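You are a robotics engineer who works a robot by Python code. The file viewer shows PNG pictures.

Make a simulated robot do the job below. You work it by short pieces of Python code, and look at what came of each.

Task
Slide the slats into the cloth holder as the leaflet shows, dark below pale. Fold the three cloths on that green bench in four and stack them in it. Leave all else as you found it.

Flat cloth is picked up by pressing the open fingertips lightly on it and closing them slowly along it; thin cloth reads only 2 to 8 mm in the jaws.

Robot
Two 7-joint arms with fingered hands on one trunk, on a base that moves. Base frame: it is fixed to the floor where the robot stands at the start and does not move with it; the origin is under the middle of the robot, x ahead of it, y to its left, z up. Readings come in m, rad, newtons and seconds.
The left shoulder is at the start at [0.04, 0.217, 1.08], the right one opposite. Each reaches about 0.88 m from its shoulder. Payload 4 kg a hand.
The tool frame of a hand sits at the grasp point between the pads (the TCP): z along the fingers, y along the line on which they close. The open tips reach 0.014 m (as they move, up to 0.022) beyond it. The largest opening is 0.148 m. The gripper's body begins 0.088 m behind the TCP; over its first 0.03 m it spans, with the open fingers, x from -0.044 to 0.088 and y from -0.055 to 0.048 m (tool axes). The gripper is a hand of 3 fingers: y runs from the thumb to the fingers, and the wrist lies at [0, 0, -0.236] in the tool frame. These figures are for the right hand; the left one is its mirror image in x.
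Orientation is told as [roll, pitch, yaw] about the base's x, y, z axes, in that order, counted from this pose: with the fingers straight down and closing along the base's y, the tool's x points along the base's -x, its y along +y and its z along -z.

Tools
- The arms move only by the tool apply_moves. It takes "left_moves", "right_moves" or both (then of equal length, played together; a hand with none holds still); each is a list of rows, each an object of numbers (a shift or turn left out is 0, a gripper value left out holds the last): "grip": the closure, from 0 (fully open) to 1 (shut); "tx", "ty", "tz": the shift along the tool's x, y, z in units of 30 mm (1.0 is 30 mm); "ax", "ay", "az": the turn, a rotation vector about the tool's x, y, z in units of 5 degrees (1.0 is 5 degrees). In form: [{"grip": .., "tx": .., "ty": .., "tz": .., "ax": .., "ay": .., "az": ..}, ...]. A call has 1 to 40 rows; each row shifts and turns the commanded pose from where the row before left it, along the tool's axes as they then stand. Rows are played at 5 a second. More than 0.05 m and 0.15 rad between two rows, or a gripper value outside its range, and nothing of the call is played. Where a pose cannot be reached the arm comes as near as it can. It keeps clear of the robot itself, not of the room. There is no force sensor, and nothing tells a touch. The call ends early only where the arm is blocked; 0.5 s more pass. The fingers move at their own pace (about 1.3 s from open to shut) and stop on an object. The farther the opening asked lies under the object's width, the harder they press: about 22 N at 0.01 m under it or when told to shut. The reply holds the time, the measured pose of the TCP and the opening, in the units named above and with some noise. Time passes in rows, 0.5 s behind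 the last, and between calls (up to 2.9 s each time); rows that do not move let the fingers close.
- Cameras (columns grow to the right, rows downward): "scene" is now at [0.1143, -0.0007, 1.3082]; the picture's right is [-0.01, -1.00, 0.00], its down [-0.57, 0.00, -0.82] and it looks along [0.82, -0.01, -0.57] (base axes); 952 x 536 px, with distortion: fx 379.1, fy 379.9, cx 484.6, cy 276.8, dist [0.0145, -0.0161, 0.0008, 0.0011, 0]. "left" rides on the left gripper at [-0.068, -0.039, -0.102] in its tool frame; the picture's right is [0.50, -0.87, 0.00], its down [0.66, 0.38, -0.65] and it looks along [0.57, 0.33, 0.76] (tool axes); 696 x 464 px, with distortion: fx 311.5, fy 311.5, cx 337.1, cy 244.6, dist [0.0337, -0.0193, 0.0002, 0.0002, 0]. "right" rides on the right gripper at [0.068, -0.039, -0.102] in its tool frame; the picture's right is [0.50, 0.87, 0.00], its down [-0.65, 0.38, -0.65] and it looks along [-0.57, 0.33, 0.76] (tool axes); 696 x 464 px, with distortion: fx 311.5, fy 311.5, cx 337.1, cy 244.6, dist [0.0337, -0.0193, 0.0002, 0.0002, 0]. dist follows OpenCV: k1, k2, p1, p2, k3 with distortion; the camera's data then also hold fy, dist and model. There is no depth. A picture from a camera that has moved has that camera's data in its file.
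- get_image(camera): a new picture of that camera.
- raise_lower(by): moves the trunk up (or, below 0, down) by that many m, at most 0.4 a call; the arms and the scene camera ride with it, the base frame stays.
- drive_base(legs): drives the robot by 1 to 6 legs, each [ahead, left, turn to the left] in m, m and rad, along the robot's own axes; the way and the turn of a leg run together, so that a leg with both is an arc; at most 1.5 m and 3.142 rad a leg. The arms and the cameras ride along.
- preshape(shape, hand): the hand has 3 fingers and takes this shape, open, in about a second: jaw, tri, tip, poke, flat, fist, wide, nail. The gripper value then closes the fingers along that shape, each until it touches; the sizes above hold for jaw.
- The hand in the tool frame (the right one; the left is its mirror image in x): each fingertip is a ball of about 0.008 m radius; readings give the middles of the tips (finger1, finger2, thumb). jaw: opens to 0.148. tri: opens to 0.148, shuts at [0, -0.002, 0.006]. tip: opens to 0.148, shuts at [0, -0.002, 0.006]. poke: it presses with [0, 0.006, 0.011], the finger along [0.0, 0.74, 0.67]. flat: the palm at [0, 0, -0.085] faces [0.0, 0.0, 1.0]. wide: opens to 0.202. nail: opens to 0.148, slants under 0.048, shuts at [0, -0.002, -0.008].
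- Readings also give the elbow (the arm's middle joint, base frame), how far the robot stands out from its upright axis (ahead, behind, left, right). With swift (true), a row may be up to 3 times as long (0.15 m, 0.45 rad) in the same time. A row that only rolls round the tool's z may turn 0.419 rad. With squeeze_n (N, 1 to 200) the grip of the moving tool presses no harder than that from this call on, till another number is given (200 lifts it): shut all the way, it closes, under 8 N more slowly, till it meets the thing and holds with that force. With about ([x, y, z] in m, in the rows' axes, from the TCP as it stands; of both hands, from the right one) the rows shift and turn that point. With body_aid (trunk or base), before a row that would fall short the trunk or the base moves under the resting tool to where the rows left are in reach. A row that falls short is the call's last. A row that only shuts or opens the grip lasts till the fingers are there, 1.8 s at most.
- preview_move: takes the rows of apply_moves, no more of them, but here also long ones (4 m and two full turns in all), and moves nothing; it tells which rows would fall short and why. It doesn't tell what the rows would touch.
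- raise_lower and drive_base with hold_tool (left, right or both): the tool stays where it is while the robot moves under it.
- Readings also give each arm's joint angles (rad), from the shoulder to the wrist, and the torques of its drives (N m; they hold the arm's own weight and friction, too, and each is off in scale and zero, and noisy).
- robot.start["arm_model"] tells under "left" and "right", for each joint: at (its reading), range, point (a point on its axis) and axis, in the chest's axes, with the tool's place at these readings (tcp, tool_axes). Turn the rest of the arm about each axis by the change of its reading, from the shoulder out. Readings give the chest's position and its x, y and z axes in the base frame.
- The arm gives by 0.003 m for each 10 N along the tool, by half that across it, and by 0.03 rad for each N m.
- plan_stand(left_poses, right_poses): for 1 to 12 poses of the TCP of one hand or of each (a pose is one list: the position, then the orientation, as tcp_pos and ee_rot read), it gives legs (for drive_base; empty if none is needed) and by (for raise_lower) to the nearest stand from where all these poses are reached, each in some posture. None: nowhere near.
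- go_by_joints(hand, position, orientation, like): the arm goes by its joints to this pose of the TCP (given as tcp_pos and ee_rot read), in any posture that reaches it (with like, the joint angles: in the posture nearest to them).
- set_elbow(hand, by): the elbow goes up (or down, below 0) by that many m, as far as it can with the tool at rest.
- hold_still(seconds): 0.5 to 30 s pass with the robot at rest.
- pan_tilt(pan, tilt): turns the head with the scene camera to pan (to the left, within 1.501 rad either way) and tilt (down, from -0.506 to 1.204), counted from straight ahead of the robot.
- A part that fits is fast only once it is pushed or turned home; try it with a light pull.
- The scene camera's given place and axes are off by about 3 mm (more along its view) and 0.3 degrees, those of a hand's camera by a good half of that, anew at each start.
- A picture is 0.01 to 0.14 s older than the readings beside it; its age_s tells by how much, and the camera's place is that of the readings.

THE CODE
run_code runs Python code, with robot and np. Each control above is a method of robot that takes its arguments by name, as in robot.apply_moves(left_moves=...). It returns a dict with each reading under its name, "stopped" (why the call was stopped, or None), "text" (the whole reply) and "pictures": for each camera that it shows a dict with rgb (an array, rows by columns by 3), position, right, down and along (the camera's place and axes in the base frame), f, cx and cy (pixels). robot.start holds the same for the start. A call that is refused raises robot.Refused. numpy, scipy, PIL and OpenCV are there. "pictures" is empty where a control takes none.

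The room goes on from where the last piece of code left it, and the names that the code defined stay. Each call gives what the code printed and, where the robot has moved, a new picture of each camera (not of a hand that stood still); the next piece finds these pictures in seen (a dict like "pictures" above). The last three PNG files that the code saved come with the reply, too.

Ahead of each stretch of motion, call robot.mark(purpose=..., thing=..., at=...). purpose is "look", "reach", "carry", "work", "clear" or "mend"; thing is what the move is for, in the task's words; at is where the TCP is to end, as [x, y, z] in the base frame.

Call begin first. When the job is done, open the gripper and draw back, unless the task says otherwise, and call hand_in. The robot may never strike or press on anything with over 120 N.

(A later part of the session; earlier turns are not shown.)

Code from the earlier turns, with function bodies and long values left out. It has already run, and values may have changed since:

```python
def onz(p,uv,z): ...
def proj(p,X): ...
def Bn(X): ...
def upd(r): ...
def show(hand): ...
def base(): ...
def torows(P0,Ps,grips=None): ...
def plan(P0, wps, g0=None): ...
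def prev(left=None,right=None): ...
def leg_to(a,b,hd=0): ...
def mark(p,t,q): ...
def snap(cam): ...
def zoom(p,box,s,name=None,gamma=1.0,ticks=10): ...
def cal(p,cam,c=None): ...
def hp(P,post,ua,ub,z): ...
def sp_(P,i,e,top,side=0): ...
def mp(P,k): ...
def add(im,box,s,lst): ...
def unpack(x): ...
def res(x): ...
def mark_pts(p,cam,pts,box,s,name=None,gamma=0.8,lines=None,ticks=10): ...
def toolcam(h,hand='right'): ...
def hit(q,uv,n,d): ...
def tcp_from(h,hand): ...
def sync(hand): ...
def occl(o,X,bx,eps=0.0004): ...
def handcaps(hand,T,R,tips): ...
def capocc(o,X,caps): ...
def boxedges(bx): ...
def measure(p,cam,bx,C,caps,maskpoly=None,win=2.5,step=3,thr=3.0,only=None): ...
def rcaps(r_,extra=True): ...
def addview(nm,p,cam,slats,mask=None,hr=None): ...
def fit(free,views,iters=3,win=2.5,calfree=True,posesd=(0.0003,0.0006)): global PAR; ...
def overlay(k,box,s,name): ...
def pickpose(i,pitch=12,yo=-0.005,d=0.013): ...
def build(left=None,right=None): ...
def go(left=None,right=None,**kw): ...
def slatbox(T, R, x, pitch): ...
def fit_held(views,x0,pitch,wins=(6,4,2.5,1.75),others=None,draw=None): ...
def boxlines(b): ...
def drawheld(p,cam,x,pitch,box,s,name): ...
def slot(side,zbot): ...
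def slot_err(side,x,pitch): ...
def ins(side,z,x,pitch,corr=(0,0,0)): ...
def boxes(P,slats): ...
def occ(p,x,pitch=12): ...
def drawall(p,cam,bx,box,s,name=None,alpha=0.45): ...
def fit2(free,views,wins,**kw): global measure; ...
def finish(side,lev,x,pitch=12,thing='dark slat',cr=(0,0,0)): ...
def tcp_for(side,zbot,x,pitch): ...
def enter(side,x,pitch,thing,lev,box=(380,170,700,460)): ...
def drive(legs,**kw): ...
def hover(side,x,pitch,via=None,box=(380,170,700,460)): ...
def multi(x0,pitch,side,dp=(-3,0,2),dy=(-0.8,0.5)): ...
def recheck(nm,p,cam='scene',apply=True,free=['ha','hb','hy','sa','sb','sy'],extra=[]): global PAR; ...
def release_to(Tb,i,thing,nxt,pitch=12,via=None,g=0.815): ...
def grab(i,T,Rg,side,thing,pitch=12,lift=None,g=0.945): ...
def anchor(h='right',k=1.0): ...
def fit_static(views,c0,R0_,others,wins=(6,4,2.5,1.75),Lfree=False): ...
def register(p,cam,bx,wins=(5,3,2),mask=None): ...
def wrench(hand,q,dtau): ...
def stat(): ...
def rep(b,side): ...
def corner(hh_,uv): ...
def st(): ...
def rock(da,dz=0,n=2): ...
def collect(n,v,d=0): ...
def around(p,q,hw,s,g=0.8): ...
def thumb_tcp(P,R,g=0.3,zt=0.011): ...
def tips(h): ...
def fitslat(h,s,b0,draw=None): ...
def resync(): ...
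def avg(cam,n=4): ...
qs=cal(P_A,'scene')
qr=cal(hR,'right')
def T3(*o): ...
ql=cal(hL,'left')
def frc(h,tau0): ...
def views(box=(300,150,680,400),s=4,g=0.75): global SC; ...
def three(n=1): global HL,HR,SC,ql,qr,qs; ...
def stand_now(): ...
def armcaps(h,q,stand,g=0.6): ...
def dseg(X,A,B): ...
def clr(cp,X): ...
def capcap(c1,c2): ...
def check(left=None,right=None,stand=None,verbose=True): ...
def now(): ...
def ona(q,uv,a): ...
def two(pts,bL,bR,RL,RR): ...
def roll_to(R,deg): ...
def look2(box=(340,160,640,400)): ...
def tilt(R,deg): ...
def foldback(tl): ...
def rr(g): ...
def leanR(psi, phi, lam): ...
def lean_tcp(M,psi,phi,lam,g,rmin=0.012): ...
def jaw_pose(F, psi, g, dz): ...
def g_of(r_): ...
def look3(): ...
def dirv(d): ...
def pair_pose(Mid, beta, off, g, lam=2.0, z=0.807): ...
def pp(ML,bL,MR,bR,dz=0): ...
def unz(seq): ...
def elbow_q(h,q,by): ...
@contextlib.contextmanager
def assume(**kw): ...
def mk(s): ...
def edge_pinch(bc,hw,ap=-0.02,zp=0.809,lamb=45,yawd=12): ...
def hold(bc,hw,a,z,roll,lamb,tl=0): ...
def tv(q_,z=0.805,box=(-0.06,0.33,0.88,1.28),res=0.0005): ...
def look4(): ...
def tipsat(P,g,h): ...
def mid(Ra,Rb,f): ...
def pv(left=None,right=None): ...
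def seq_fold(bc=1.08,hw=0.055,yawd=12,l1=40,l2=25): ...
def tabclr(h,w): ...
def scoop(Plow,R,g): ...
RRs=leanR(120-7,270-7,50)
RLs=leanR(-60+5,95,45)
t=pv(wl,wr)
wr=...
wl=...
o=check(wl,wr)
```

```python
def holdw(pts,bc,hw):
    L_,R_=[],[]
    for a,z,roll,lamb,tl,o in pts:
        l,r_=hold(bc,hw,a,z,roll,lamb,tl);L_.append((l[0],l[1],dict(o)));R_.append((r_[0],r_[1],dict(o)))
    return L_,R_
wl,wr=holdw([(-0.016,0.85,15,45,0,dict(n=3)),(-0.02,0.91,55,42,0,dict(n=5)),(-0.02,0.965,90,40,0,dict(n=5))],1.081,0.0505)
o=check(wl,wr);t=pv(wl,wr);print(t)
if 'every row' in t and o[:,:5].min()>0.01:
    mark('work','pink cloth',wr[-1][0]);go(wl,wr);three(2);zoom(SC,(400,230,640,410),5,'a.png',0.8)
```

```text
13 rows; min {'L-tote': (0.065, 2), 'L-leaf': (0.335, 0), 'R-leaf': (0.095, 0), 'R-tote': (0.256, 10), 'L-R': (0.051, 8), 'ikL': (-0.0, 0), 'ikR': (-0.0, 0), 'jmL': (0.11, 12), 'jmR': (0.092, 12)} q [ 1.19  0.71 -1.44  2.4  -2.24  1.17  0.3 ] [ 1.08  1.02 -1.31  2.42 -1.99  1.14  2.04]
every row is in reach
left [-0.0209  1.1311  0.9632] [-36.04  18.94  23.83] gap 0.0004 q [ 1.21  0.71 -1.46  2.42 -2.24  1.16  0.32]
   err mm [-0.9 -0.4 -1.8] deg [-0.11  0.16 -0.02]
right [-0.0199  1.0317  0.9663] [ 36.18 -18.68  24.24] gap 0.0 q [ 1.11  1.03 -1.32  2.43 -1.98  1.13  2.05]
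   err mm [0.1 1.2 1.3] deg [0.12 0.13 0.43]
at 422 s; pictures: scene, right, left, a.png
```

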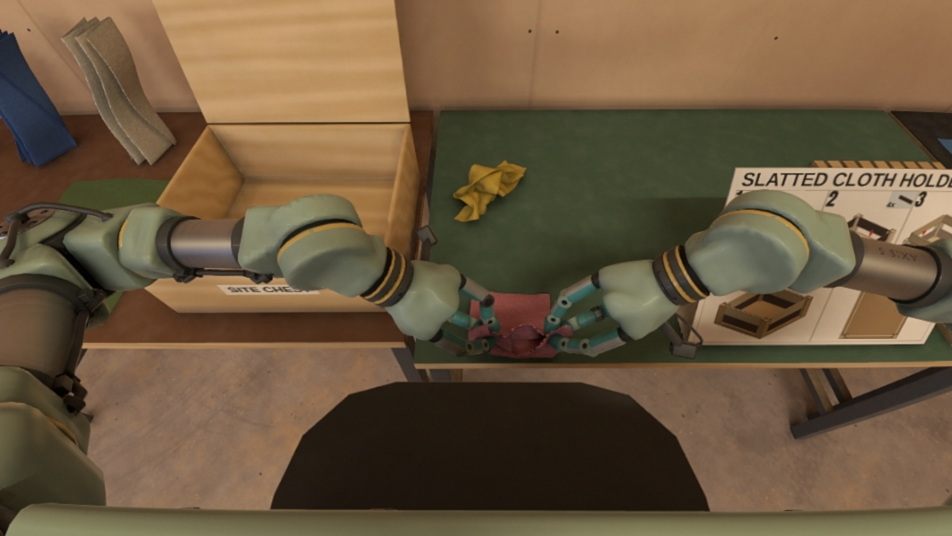

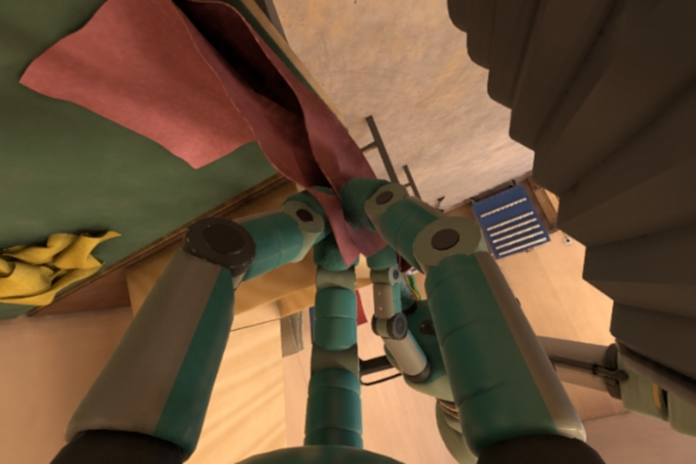

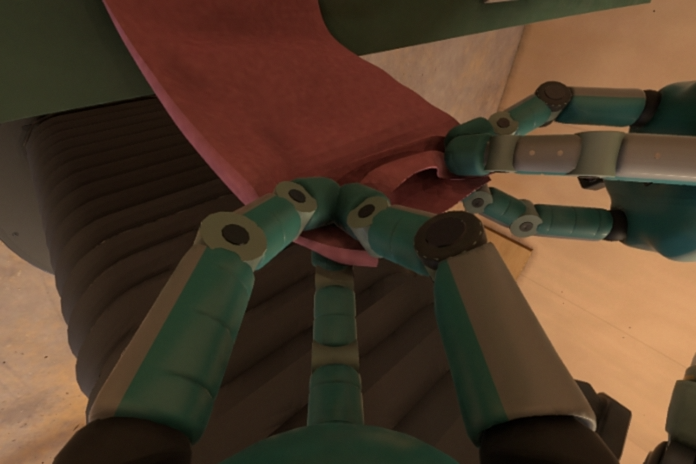

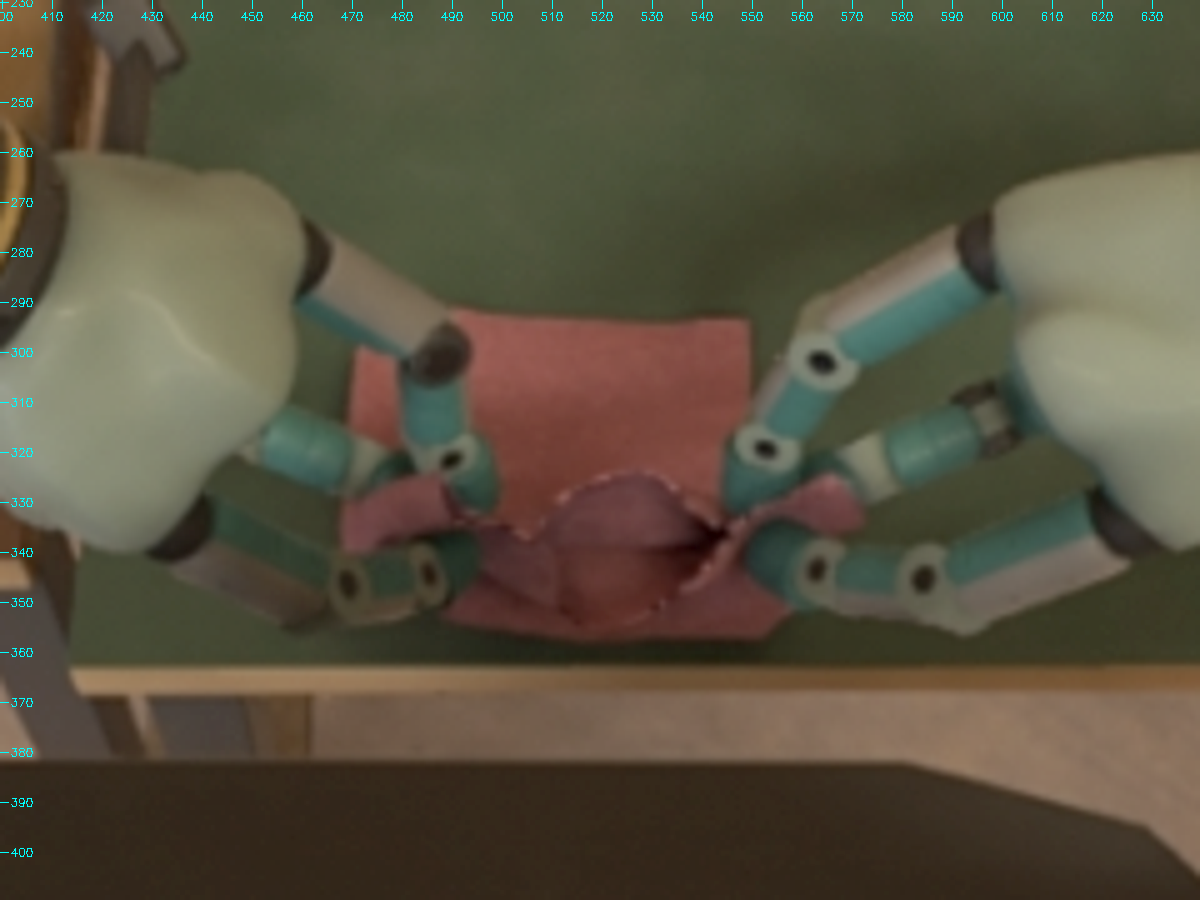

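```python
print(T3((qs,(549.5,293.5)),(qr,(20,81))))
for u in [(20,81),(197,168)]: print(Bn(onz(qr,np.array(u,float),0.808)).round(4))
for u in [(549.5,293.5),(492,291.5),(471,300)]: print(Bn(onz(qs,np.array(u,float),0.808)).round(4))
print(tips('left').round(4),tips('right').round(4))
```

```text
(array([0.1307, 1.0101, 0.8077]), [array([-0.1,  0.3]), array([-0.9,  0.6])])
[0.1296 1.01   0.808 ]
[0.1435 1.1576 0.808 ]
[0.1311 1.0098 0.808 ]
[0.1354 1.1184 0.808 ]
[0.1167 1.1578 0.808 ]
[[-0.0172  1.1297  0.9547]
 [-0.0306  1.1265  0.9565]
 [-0.0176  1.1231  0.9608]] [[-0.0308  1.037   0.9585]
 [-0.0176  1.0403  0.9645]
 [-0.0174  1.0337  0.9579]]
at 422 s; pictures: none, as the robot has not moved
```

```python
wl,wr=holdw([(-0.02,0.987,90,42,0,dict(n=2)),(0.0,0.95,100,38,0,dict(n=3)),(0.05,0.88,120,30,0,dict(n=5))],1.082,0.0535)
wl[0][0][2]+=0.012
o=check(wl,wr);t=pv(wl,wr);print(t)
if 'every row' in t and o[:,:5].min()>0.01:
    mark('work','pink cloth',wr[-1][0]);go(wl,wr);three(2);zoom(SC,(400,230,640,410),5,'a.png',0.8)
```

```text
10 rows; min {'L-tote': (0.034, 9), 'L-leaf': (0.334, 9), 'R-leaf': (0.103, 9), 'R-tote': (0.239, 8), 'L-R': (0.062, 0), 'ikL': (-0.0, 9), 'ikR': (-0.0, 1), 'jmL': (0.078, 1), 'jmR': (0.079, 1)} q [ 1.13  0.6  -1.49  2.06 -2.25  1.26  0.55] [ 1.06  0.84 -1.4   2.11 -2.12  1.25  2.41]
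every row is in reach
left [0.0505 1.1333 0.8791] [-15.84  25.83  56.31] gap 0.0004 q [ 1.12  0.6  -1.47  2.08 -2.26  1.28  0.56]
   err mm [ 0.5 -2.2 -0.9] deg [-0.01  0.29 -0.11]
right [0.048  1.0304 0.8806] [30.22  0.39  0.18] gap 0.0 q [ 1.06  0.85 -1.39  2.12 -2.12  1.26  2.41]
   err mm [-2.   1.9  0.6] deg [0.22 0.39 0.18]
at 424 s; pictures: scene, right, left, a.png
```

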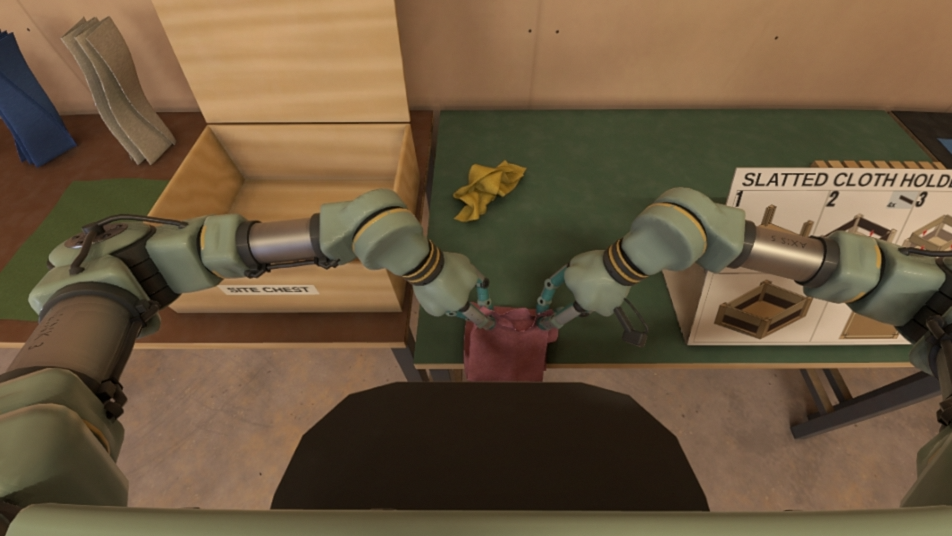

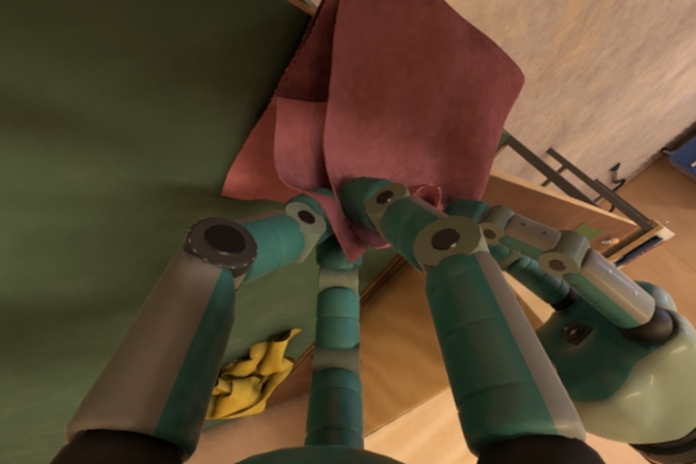

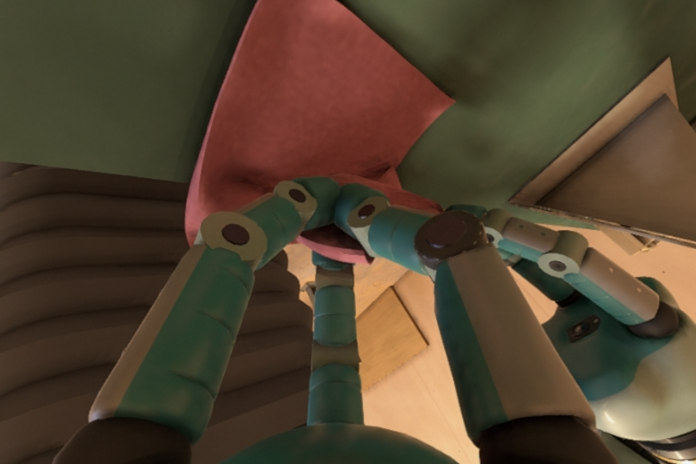

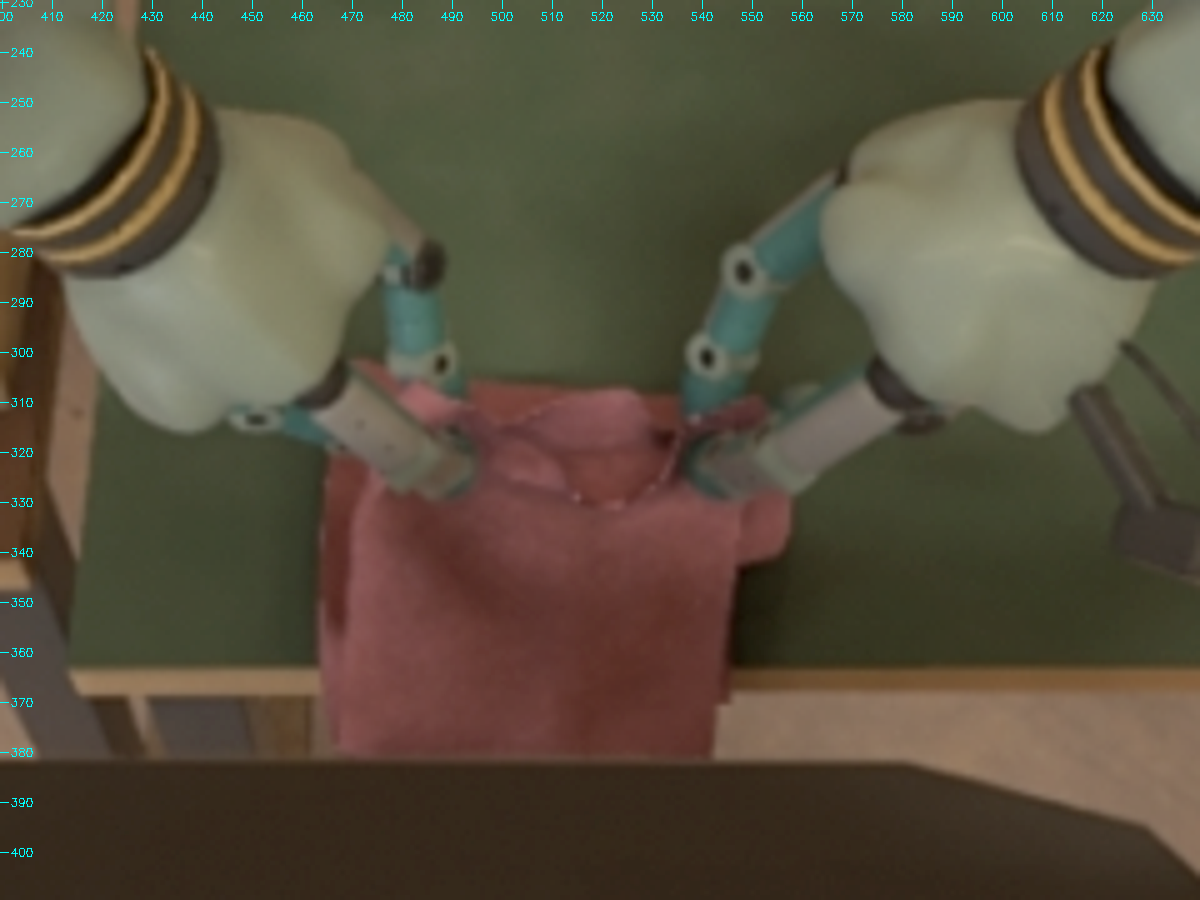

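```python
print(T3((ql,(456,101)),(qr,(221,195))))
for u in [(335,0),(260,0),(456,101),(205,140)]: print(Bn(onz(ql,np.array(u,float),0.808)).round(4))
for u in [(470,301),(495,306),(535,308.5),(463.5,340),(546,358)]: print(Bn(onz(qs,np.array(u,float),0.808)).round(4))
zoom(HR,(200,0,540,280),3.5,'a.png',0.7);zoom(HL,(170,0,510,280),3.5,'b.png',0.7)
```

```text
(array([0.1004, 1.0187, 0.8051]), [array([-1.2,  0.4]), array([-0.7,  1.1])])
[0.1097 1.1333 0.808 ]
[0.0964 1.1616 0.808 ]
[0.1013 1.022  0.808 ]
[0.0333 1.1659 0.808 ]
[0.1147 1.1595 0.808 ]
[0.1041 1.113  0.808 ]
[0.099  1.0395 0.808 ]
[0.0361 1.169  0.808 ]
[0.0035 1.0277 0.808 ]
at 424 s; pictures: a.png, b.png
```

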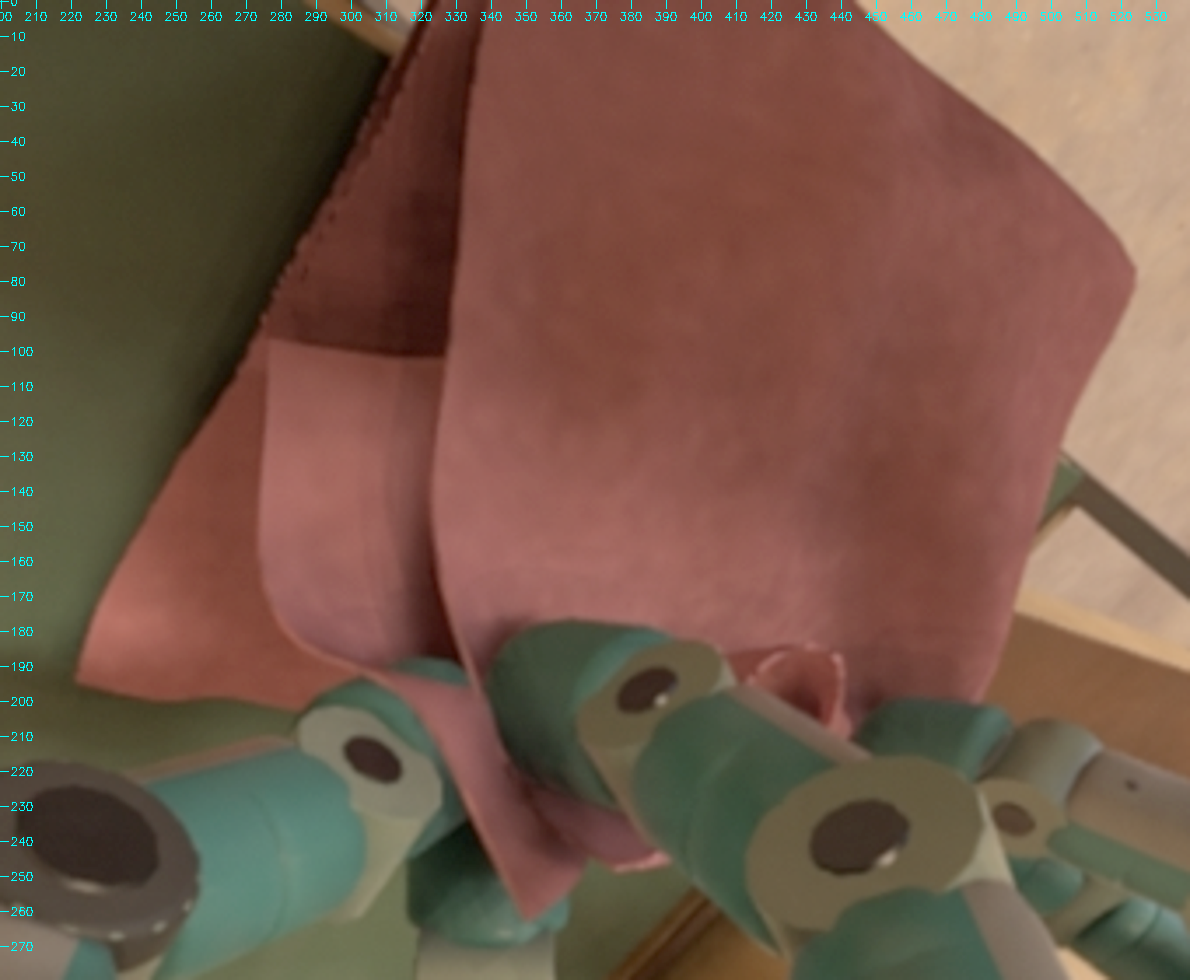

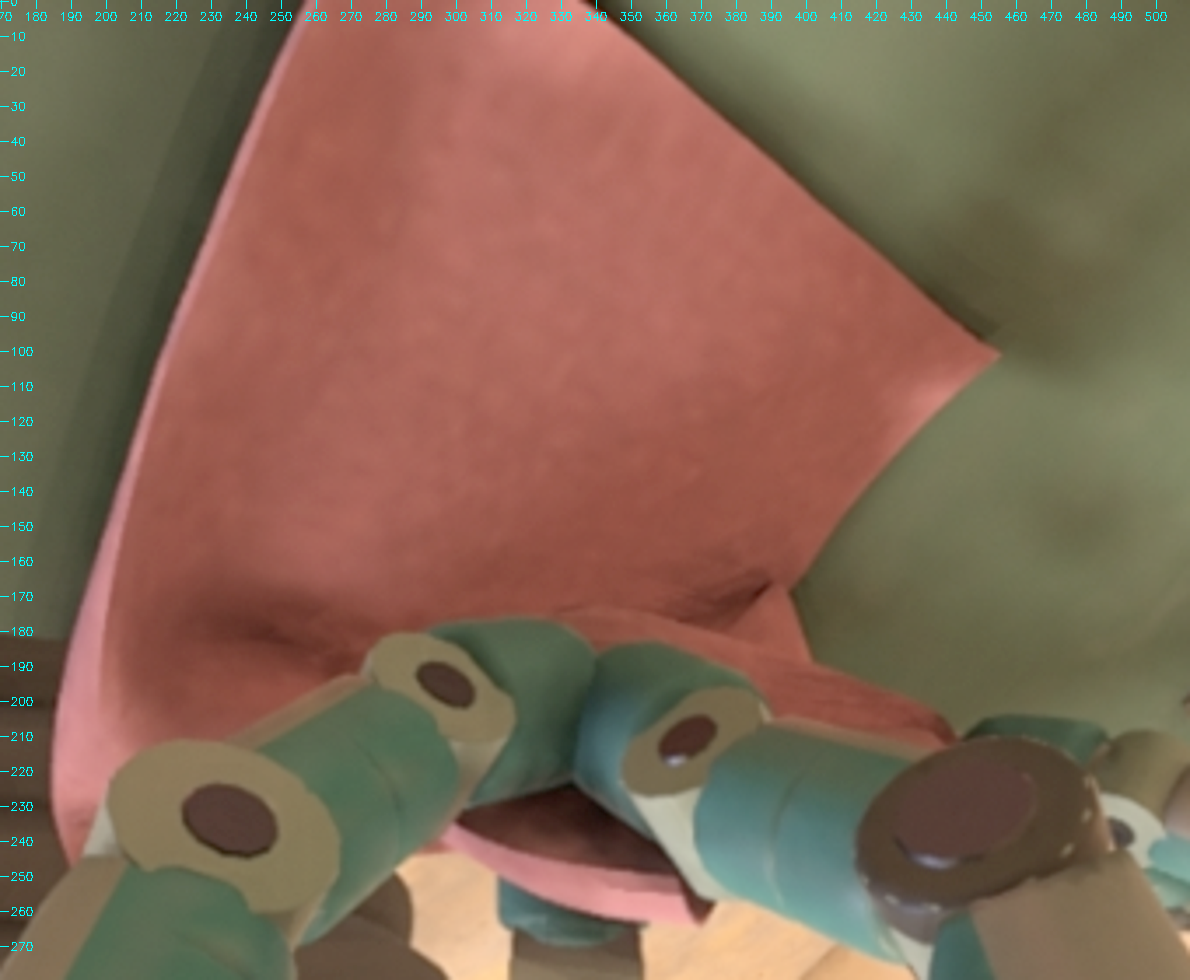

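```python
RLf=leanR(-60+120,90,20);RRf=leanR(0,270,30)
wl=[(np.array([0.103,1.144,0.868]),leanR(60,90,24),dict(n=3)),(np.array([0.098,1.144,0.838]),RLf,dict(n=3))]
wr=[(np.array([0.092,1.036,0.868]),RRf,dict(n=3)),(np.array([0.086,1.036,0.838]),RRf,dict(n=3))]
o=check(wl,wr);t=pv(wl,wr);print(t)
if 'every row' in t and o[:,:5].min()>0.01:
    mark('work','pink cloth',wr[-1][0]);go(wl,wr);three(2);zoom(SC,(400,230,640,410),5,'a.png',0.8)
```

```text
6 rows; min {'L-tote': (0.034, 1), 'L-leaf': (0.337, 0), 'R-leaf': (0.068, 5), 'R-tote': (0.23, 2), 'L-R': (0.068, 5), 'ikL': (-0.0, 5), 'ikR': (-0.0, 5), 'jmL': (0.523, 0), 'jmR': (0.468, 0)} q [ 1.18  0.48 -1.57  1.81 -2.24  1.34  0.42] [ 1.02  0.76 -1.42  1.9  -2.09  1.19  2.29]
every row is in reach
left [0.0959 1.1417 0.8369] [-10.29  17.53  58.49] gap 0.0004 q [ 1.19  0.48 -1.58  1.84 -2.25  1.34  0.45]
   err mm [-2.1 -2.3 -1.1] deg [-0.24  0.17  0.05]
right [0.0846 1.0374 0.8379] [30.23  0.26  0.32] gap 0.0 q [ 1.02  0.77 -1.4   1.92 -2.1   1.21  2.29]
   err mm [-1.4  1.4 -0.1] deg [0.23 0.26 0.32]
at 426 s; pictures: scene, right, left, a.png
```

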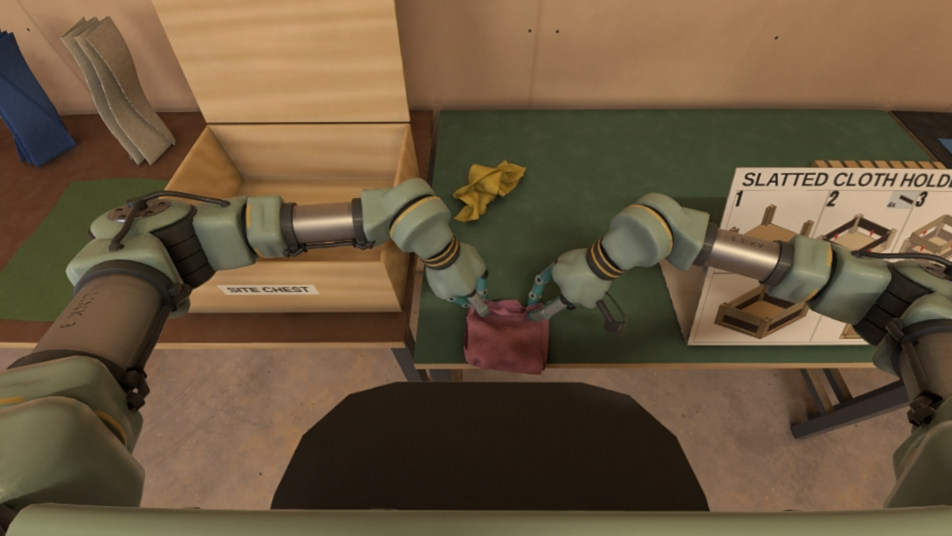

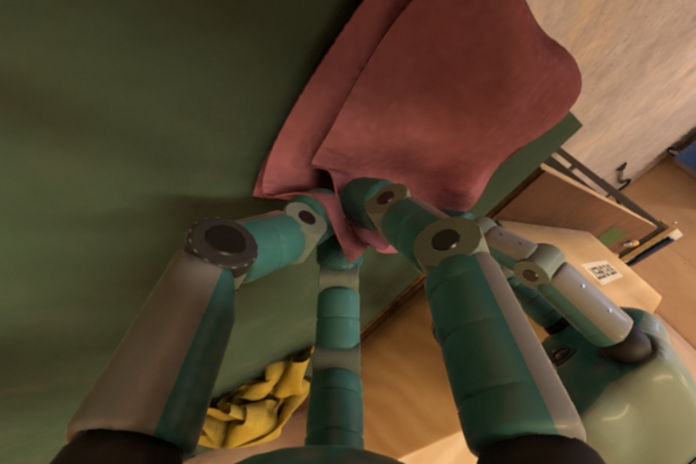

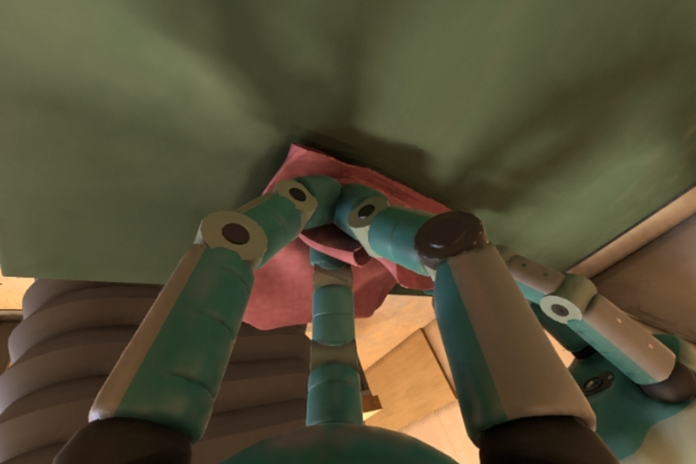

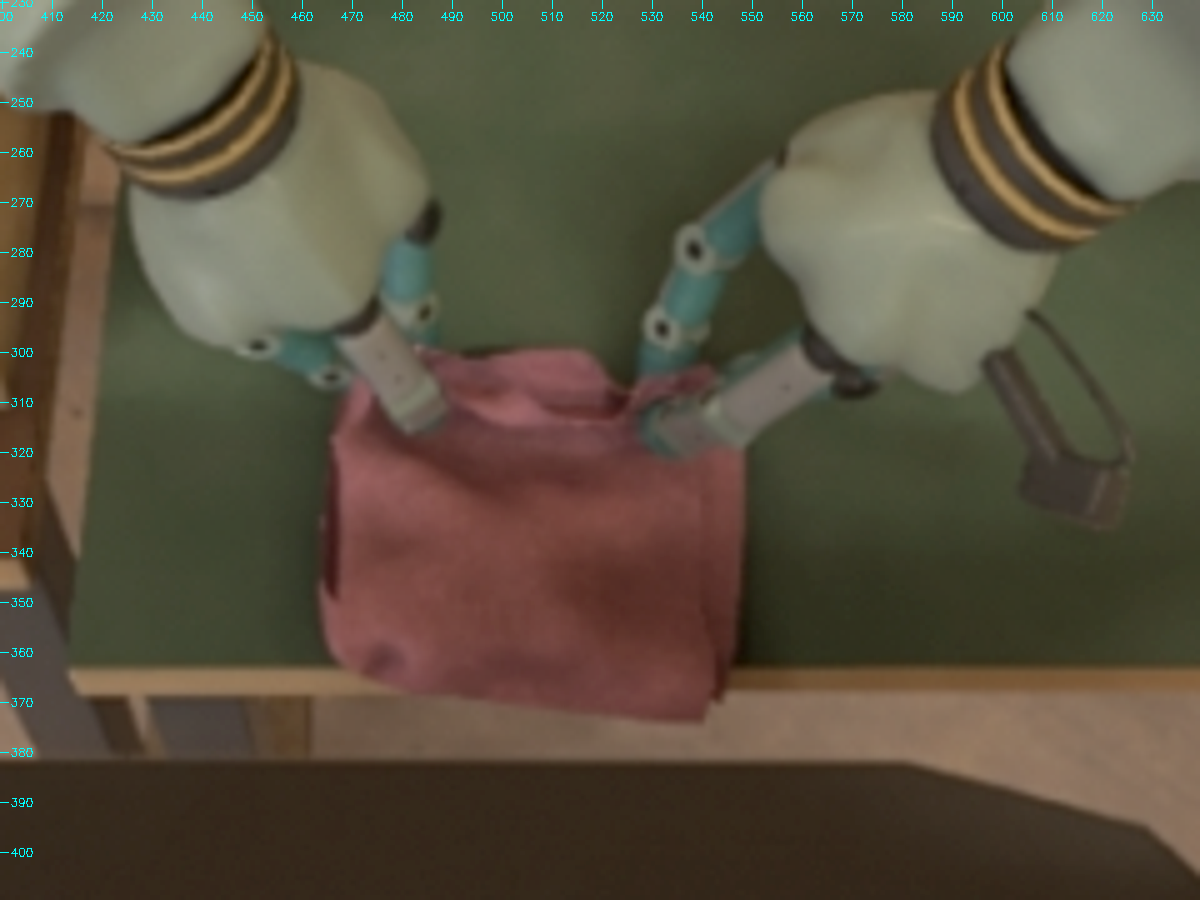

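```python
print(Bn(onz(ql,np.array((293,143.)),0.808)).round(4),Bn(onz(qr,np.array((253,195.)),0.808)).round(4))
RLf=leanR(-60+145,90,20);RRf=leanR(120-145,270,30)
wl=[(np.array([0.075,1.144,0.885]),leanR(70,90,22),dict(n=3)),(np.array([0.066,1.145,0.86]),RLf,dict(n=2)),(np.array([0.075,1.145,0.836]),RLf,dict(n=2)),(np.array([0.090,1.145,0.830]),RLf,dict(n=2))]
wr=[(np.array([0.063,1.036,0.885]),leanR(-10,270,30),dict(n=3)),(np.array([0.054,1.035,0.86]),RRf,dict(n=2)),(np.array([0.063,1.035,0.836]),RRf,dict(n=2)),(np.array([0.078,1.035,0.830]),RRf,dict(n=2))]
o=check(wl,wr);t=pv(wl,wr);print(t)
if 'every row' in t and o[:,:5].min()>0.01:
    mark('mend','pink cloth',wr[-1][0]);go(wl,wr);three(2);zoom(SC,(400,230,640,410),5,'a.png',0.8)
```

```text
[0.1099 1.1617 0.808 ] [0.0963 1.0162 0.808 ]
9 rows; min {'L-tote': (0.013, 7), 'L-leaf': (0.323, 8), 'R-leaf': (0.07, 8), 'R-tote': (0.225, 8), 'L-R': (0.042, 6), 'ikL': (-0.0, 8), 'ikR': (-0.0, 8), 'jmL': (0.522, 6), 'jmR': (0.202, 4)} q [ 1.11  0.49 -1.51  1.83 -2.31  1.4   0.84] [ 0.94  0.76 -1.34  1.92 -2.15  1.24  2.71]
every row is in reach
left [0.0889 1.1441 0.8291] [-1.53 19.94 84.58] gap 0.0004 q [ 1.12  0.49 -1.51  1.85 -2.32  1.41  0.85]
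   err mm [-1.1 -0.9 -0.9] deg [ 0.    0.27 -0.2 ]
right [0.0769 1.0369 0.83  ] [ 27.82  12.51 -21.76] gap 0.0 q [ 0.95  0.77 -1.34  1.94 -2.15  1.24  2.72]
   err mm [-1.1  1.9 -0. ] deg [0.3  0.22 0.19]
at 429 s; pictures: scene, right, left, a.png
```

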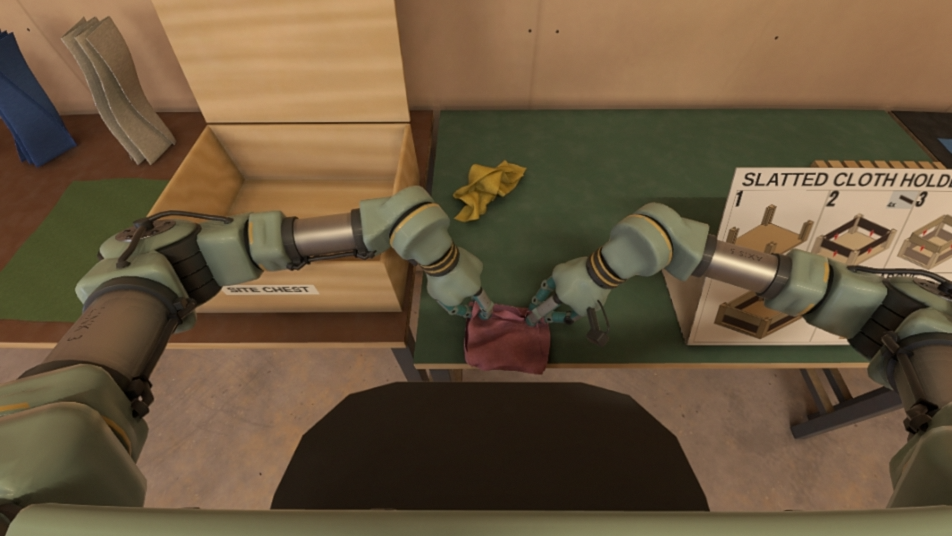

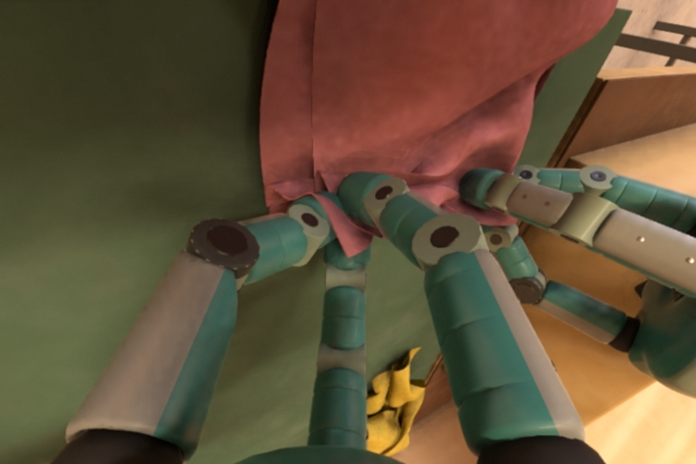

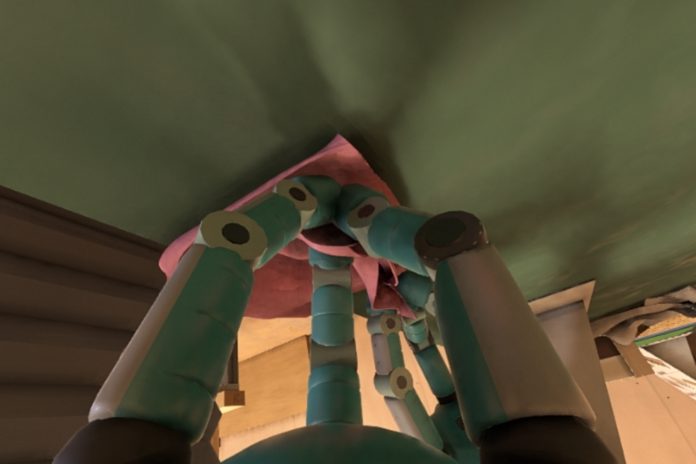

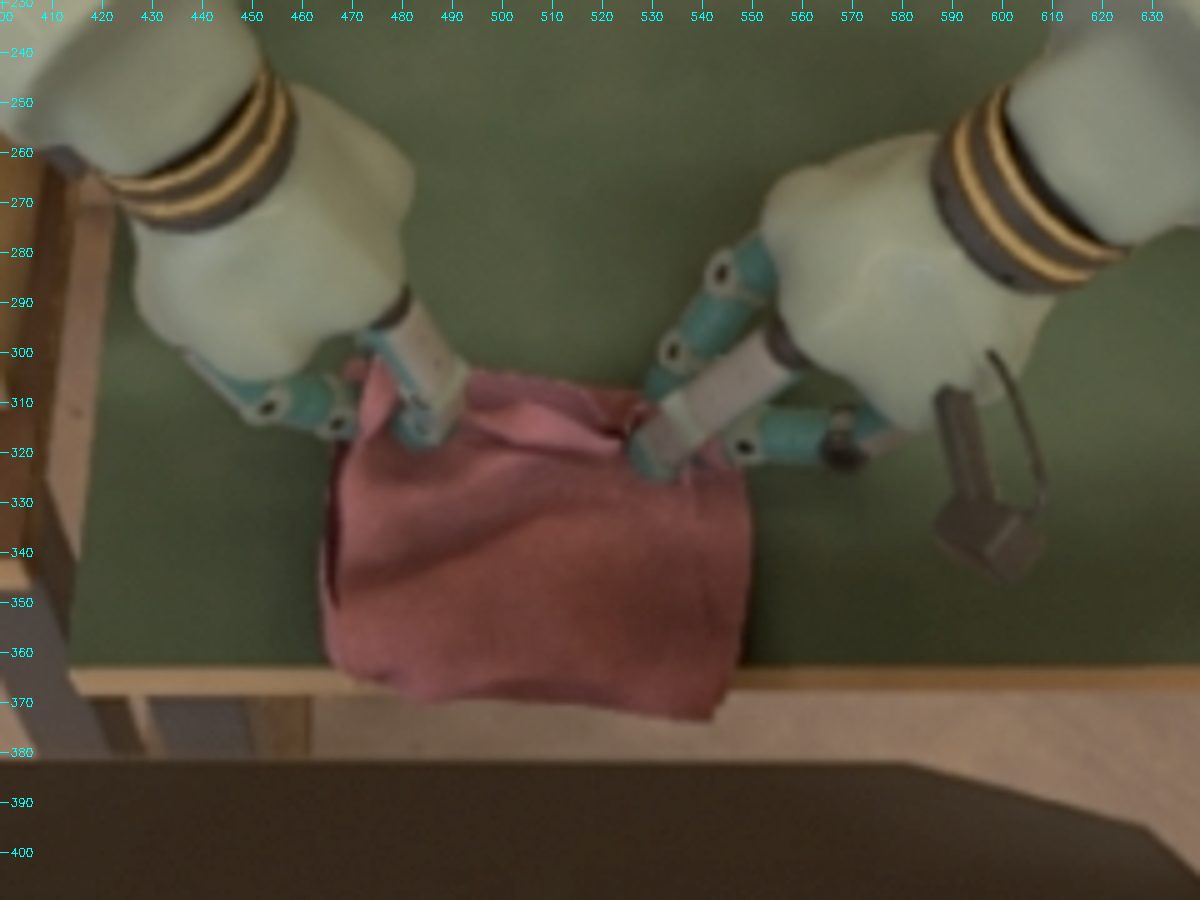

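```python
RLf=leanR(-60+130,90,20);RRf=leanR(120-130,270,30)
wl=[(np.array([0.065,1.145,0.905]),leanR(65,90,25),dict(n=3)),(np.array([0.005,1.146,0.955]),leanR(45,90,33),dict(n=3)),(np.array([0.012,1.146,0.92]),leanR(45,90,30),dict(n=2)),(np.array([0.052,1.146,0.87]),leanR(60,90,24),dict(n=3)),(np.array([0.080,1.145,0.836]),RLf,dict(n=3))]
wr=[(np.array([0.052,1.036,0.90]),leanR(-5,270,30),dict(n=3)),(np.array([-0.005,1.038,0.945]),leanR(15,270,35),dict(n=3)),(np.array([0.002,1.038,0.915]),leanR(15,270,33),dict(n=2)),(np.array([0.040,1.037,0.868]),leanR(0,270,30),dict(n=3)),(np.array([0.067,1.035,0.836]),RRf,dict(n=3))]
o=check(wl,wr);t=pv(wl,wr);print(t)
if 'every row' in t and o[:,:5].min()>0.01:
    mark('mend','pink cloth',wr[-1][0]);go(wl,wr);three(2);zoom(SC,(400,230,640,410),5,'a.png',0.8)
```

```text
14 rows; min {'L-tote': (0.016, 0), 'L-leaf': (0.33, 0), 'R-leaf': (0.078, 13), 'R-tote': (0.23, 0), 'L-R': (0.05, 0), 'ikL': (-0.0, 2), 'ikR': (-0.0, 2), 'jmL': (0.198, 5), 'jmR': (0.146, 5)} q [ 1.14  0.5  -1.55  1.88 -2.31  1.38  0.63] [ 0.97  0.78 -1.38  1.97 -2.15  1.21  2.5 ]
every row is in reach
left [0.08   1.1424 0.8343] [-7.05 18.96 68.75] gap 0.0004 q [ 1.15  0.5  -1.55  1.9  -2.31  1.38  0.65]
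   err mm [ 0.  -2.6 -1.7] deg [-0.18  0.12 -0.1 ]
right [0.0661 1.036  0.8358] [30.13  5.32 -8.42] gap 0.0 q [ 0.96  0.79 -1.36  1.99 -2.15  1.23  2.5 ]
   err mm [-0.9  1.  -0.2] deg [0.55 0.26 0.22]
at 432 s; pictures: scene, right, left, a.png
```

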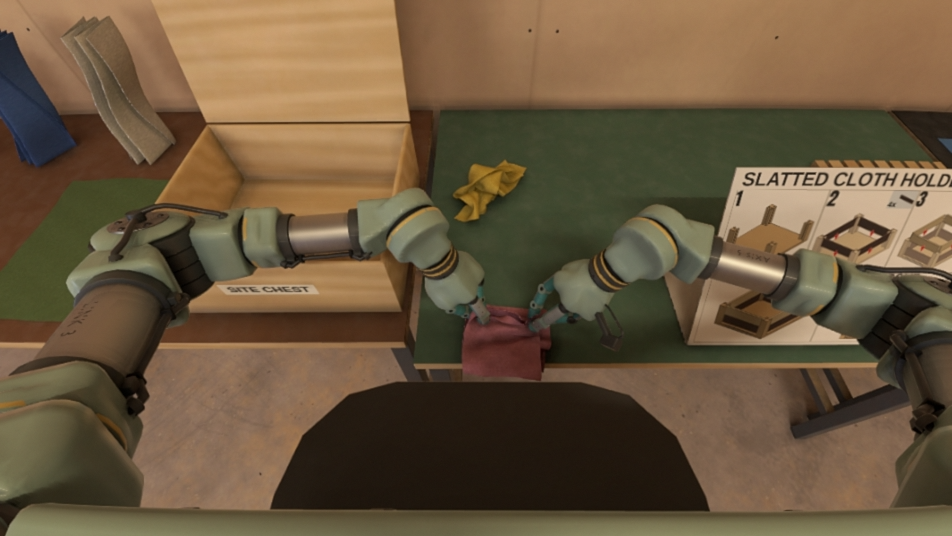

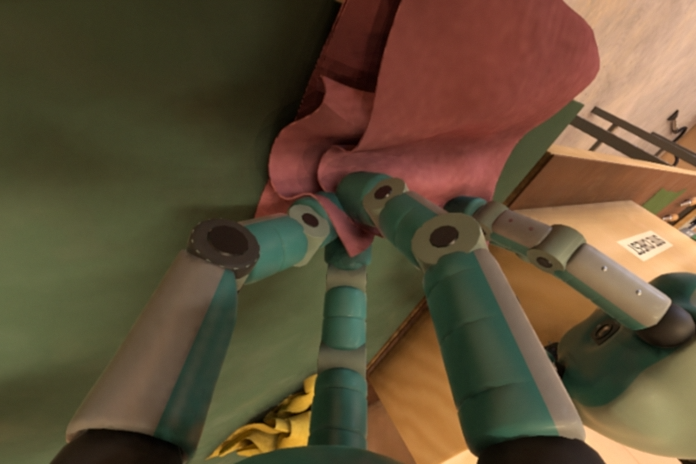

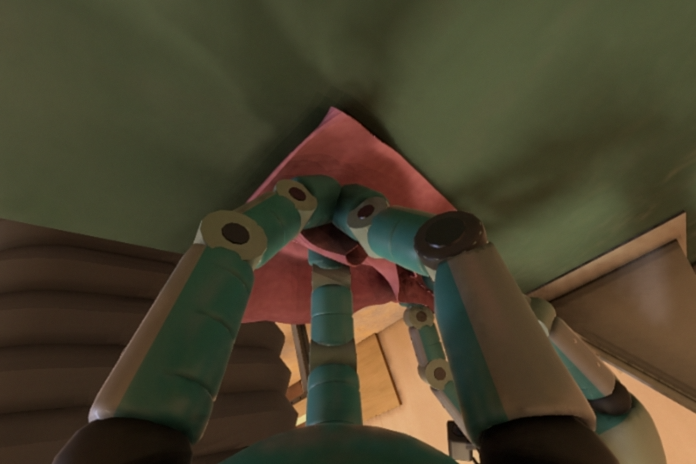

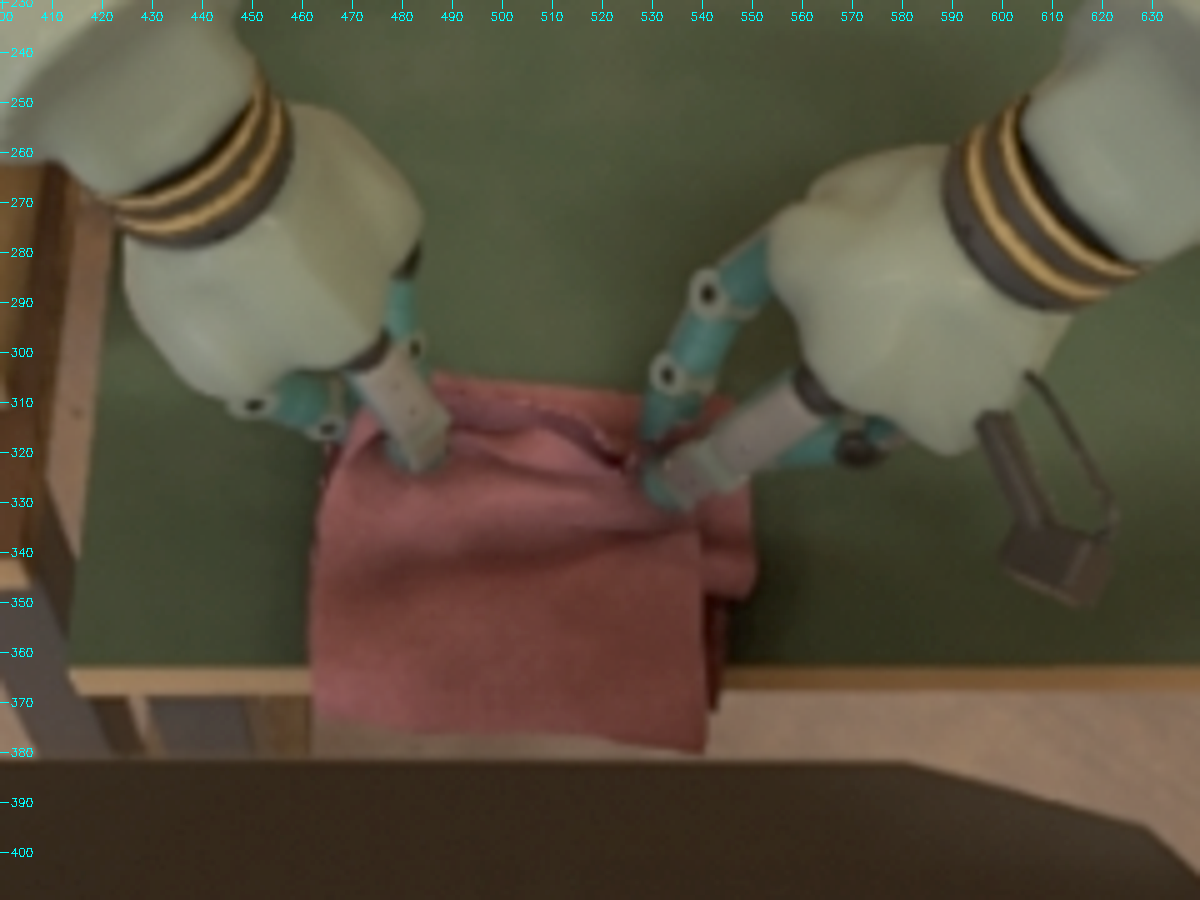

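```python
wl=[(np.array([0.094,1.146,0.831]),None,dict(n=3))]
wr=[(np.array([0.087,1.035,0.831]),None,dict(n=3))]
o=check(wl,wr)
mark('work','pink cloth',wr[-1][0]);go(wl,wr);three(2);zoom(SC,(400,230,640,410),5,'a.png',0.8)
```

```text
3 rows; min {'L-tote': (0.026, 2), 'L-leaf': (0.332, 1), 'R-leaf': (0.065, 2), 'R-tote': (0.23, 2), 'L-R': (0.058, 1), 'ikL': (-0.0, 0), 'ikR': (-0.0, 0), 'jmL': (0.564, 0), 'jmR': (0.525, 0)} q [ 1.14  0.49 -1.55  1.82 -2.28  1.36  0.59] [ 0.97  0.76 -1.37  1.89 -2.12  1.22  2.43]
left [0.0933 1.1441 0.8301] [-7.19 18.89 68.79] gap 0.0004 q [ 1.14  0.49 -1.55  1.84 -2.29  1.36  0.61]
   err mm [-0.7 -1.9 -0.9] deg [-0.17 -0.03 -0.01]
right [0.0873 1.0384 0.8322] [29.96  5.29 -8.33] gap 0.0 q [ 0.99  0.76 -1.38  1.9  -2.1   1.21  2.44]
   err mm [0.3 3.4 1.2] deg [0.38 0.25 0.32]
at 433 s; pictures: scene, right, left, a.png
```

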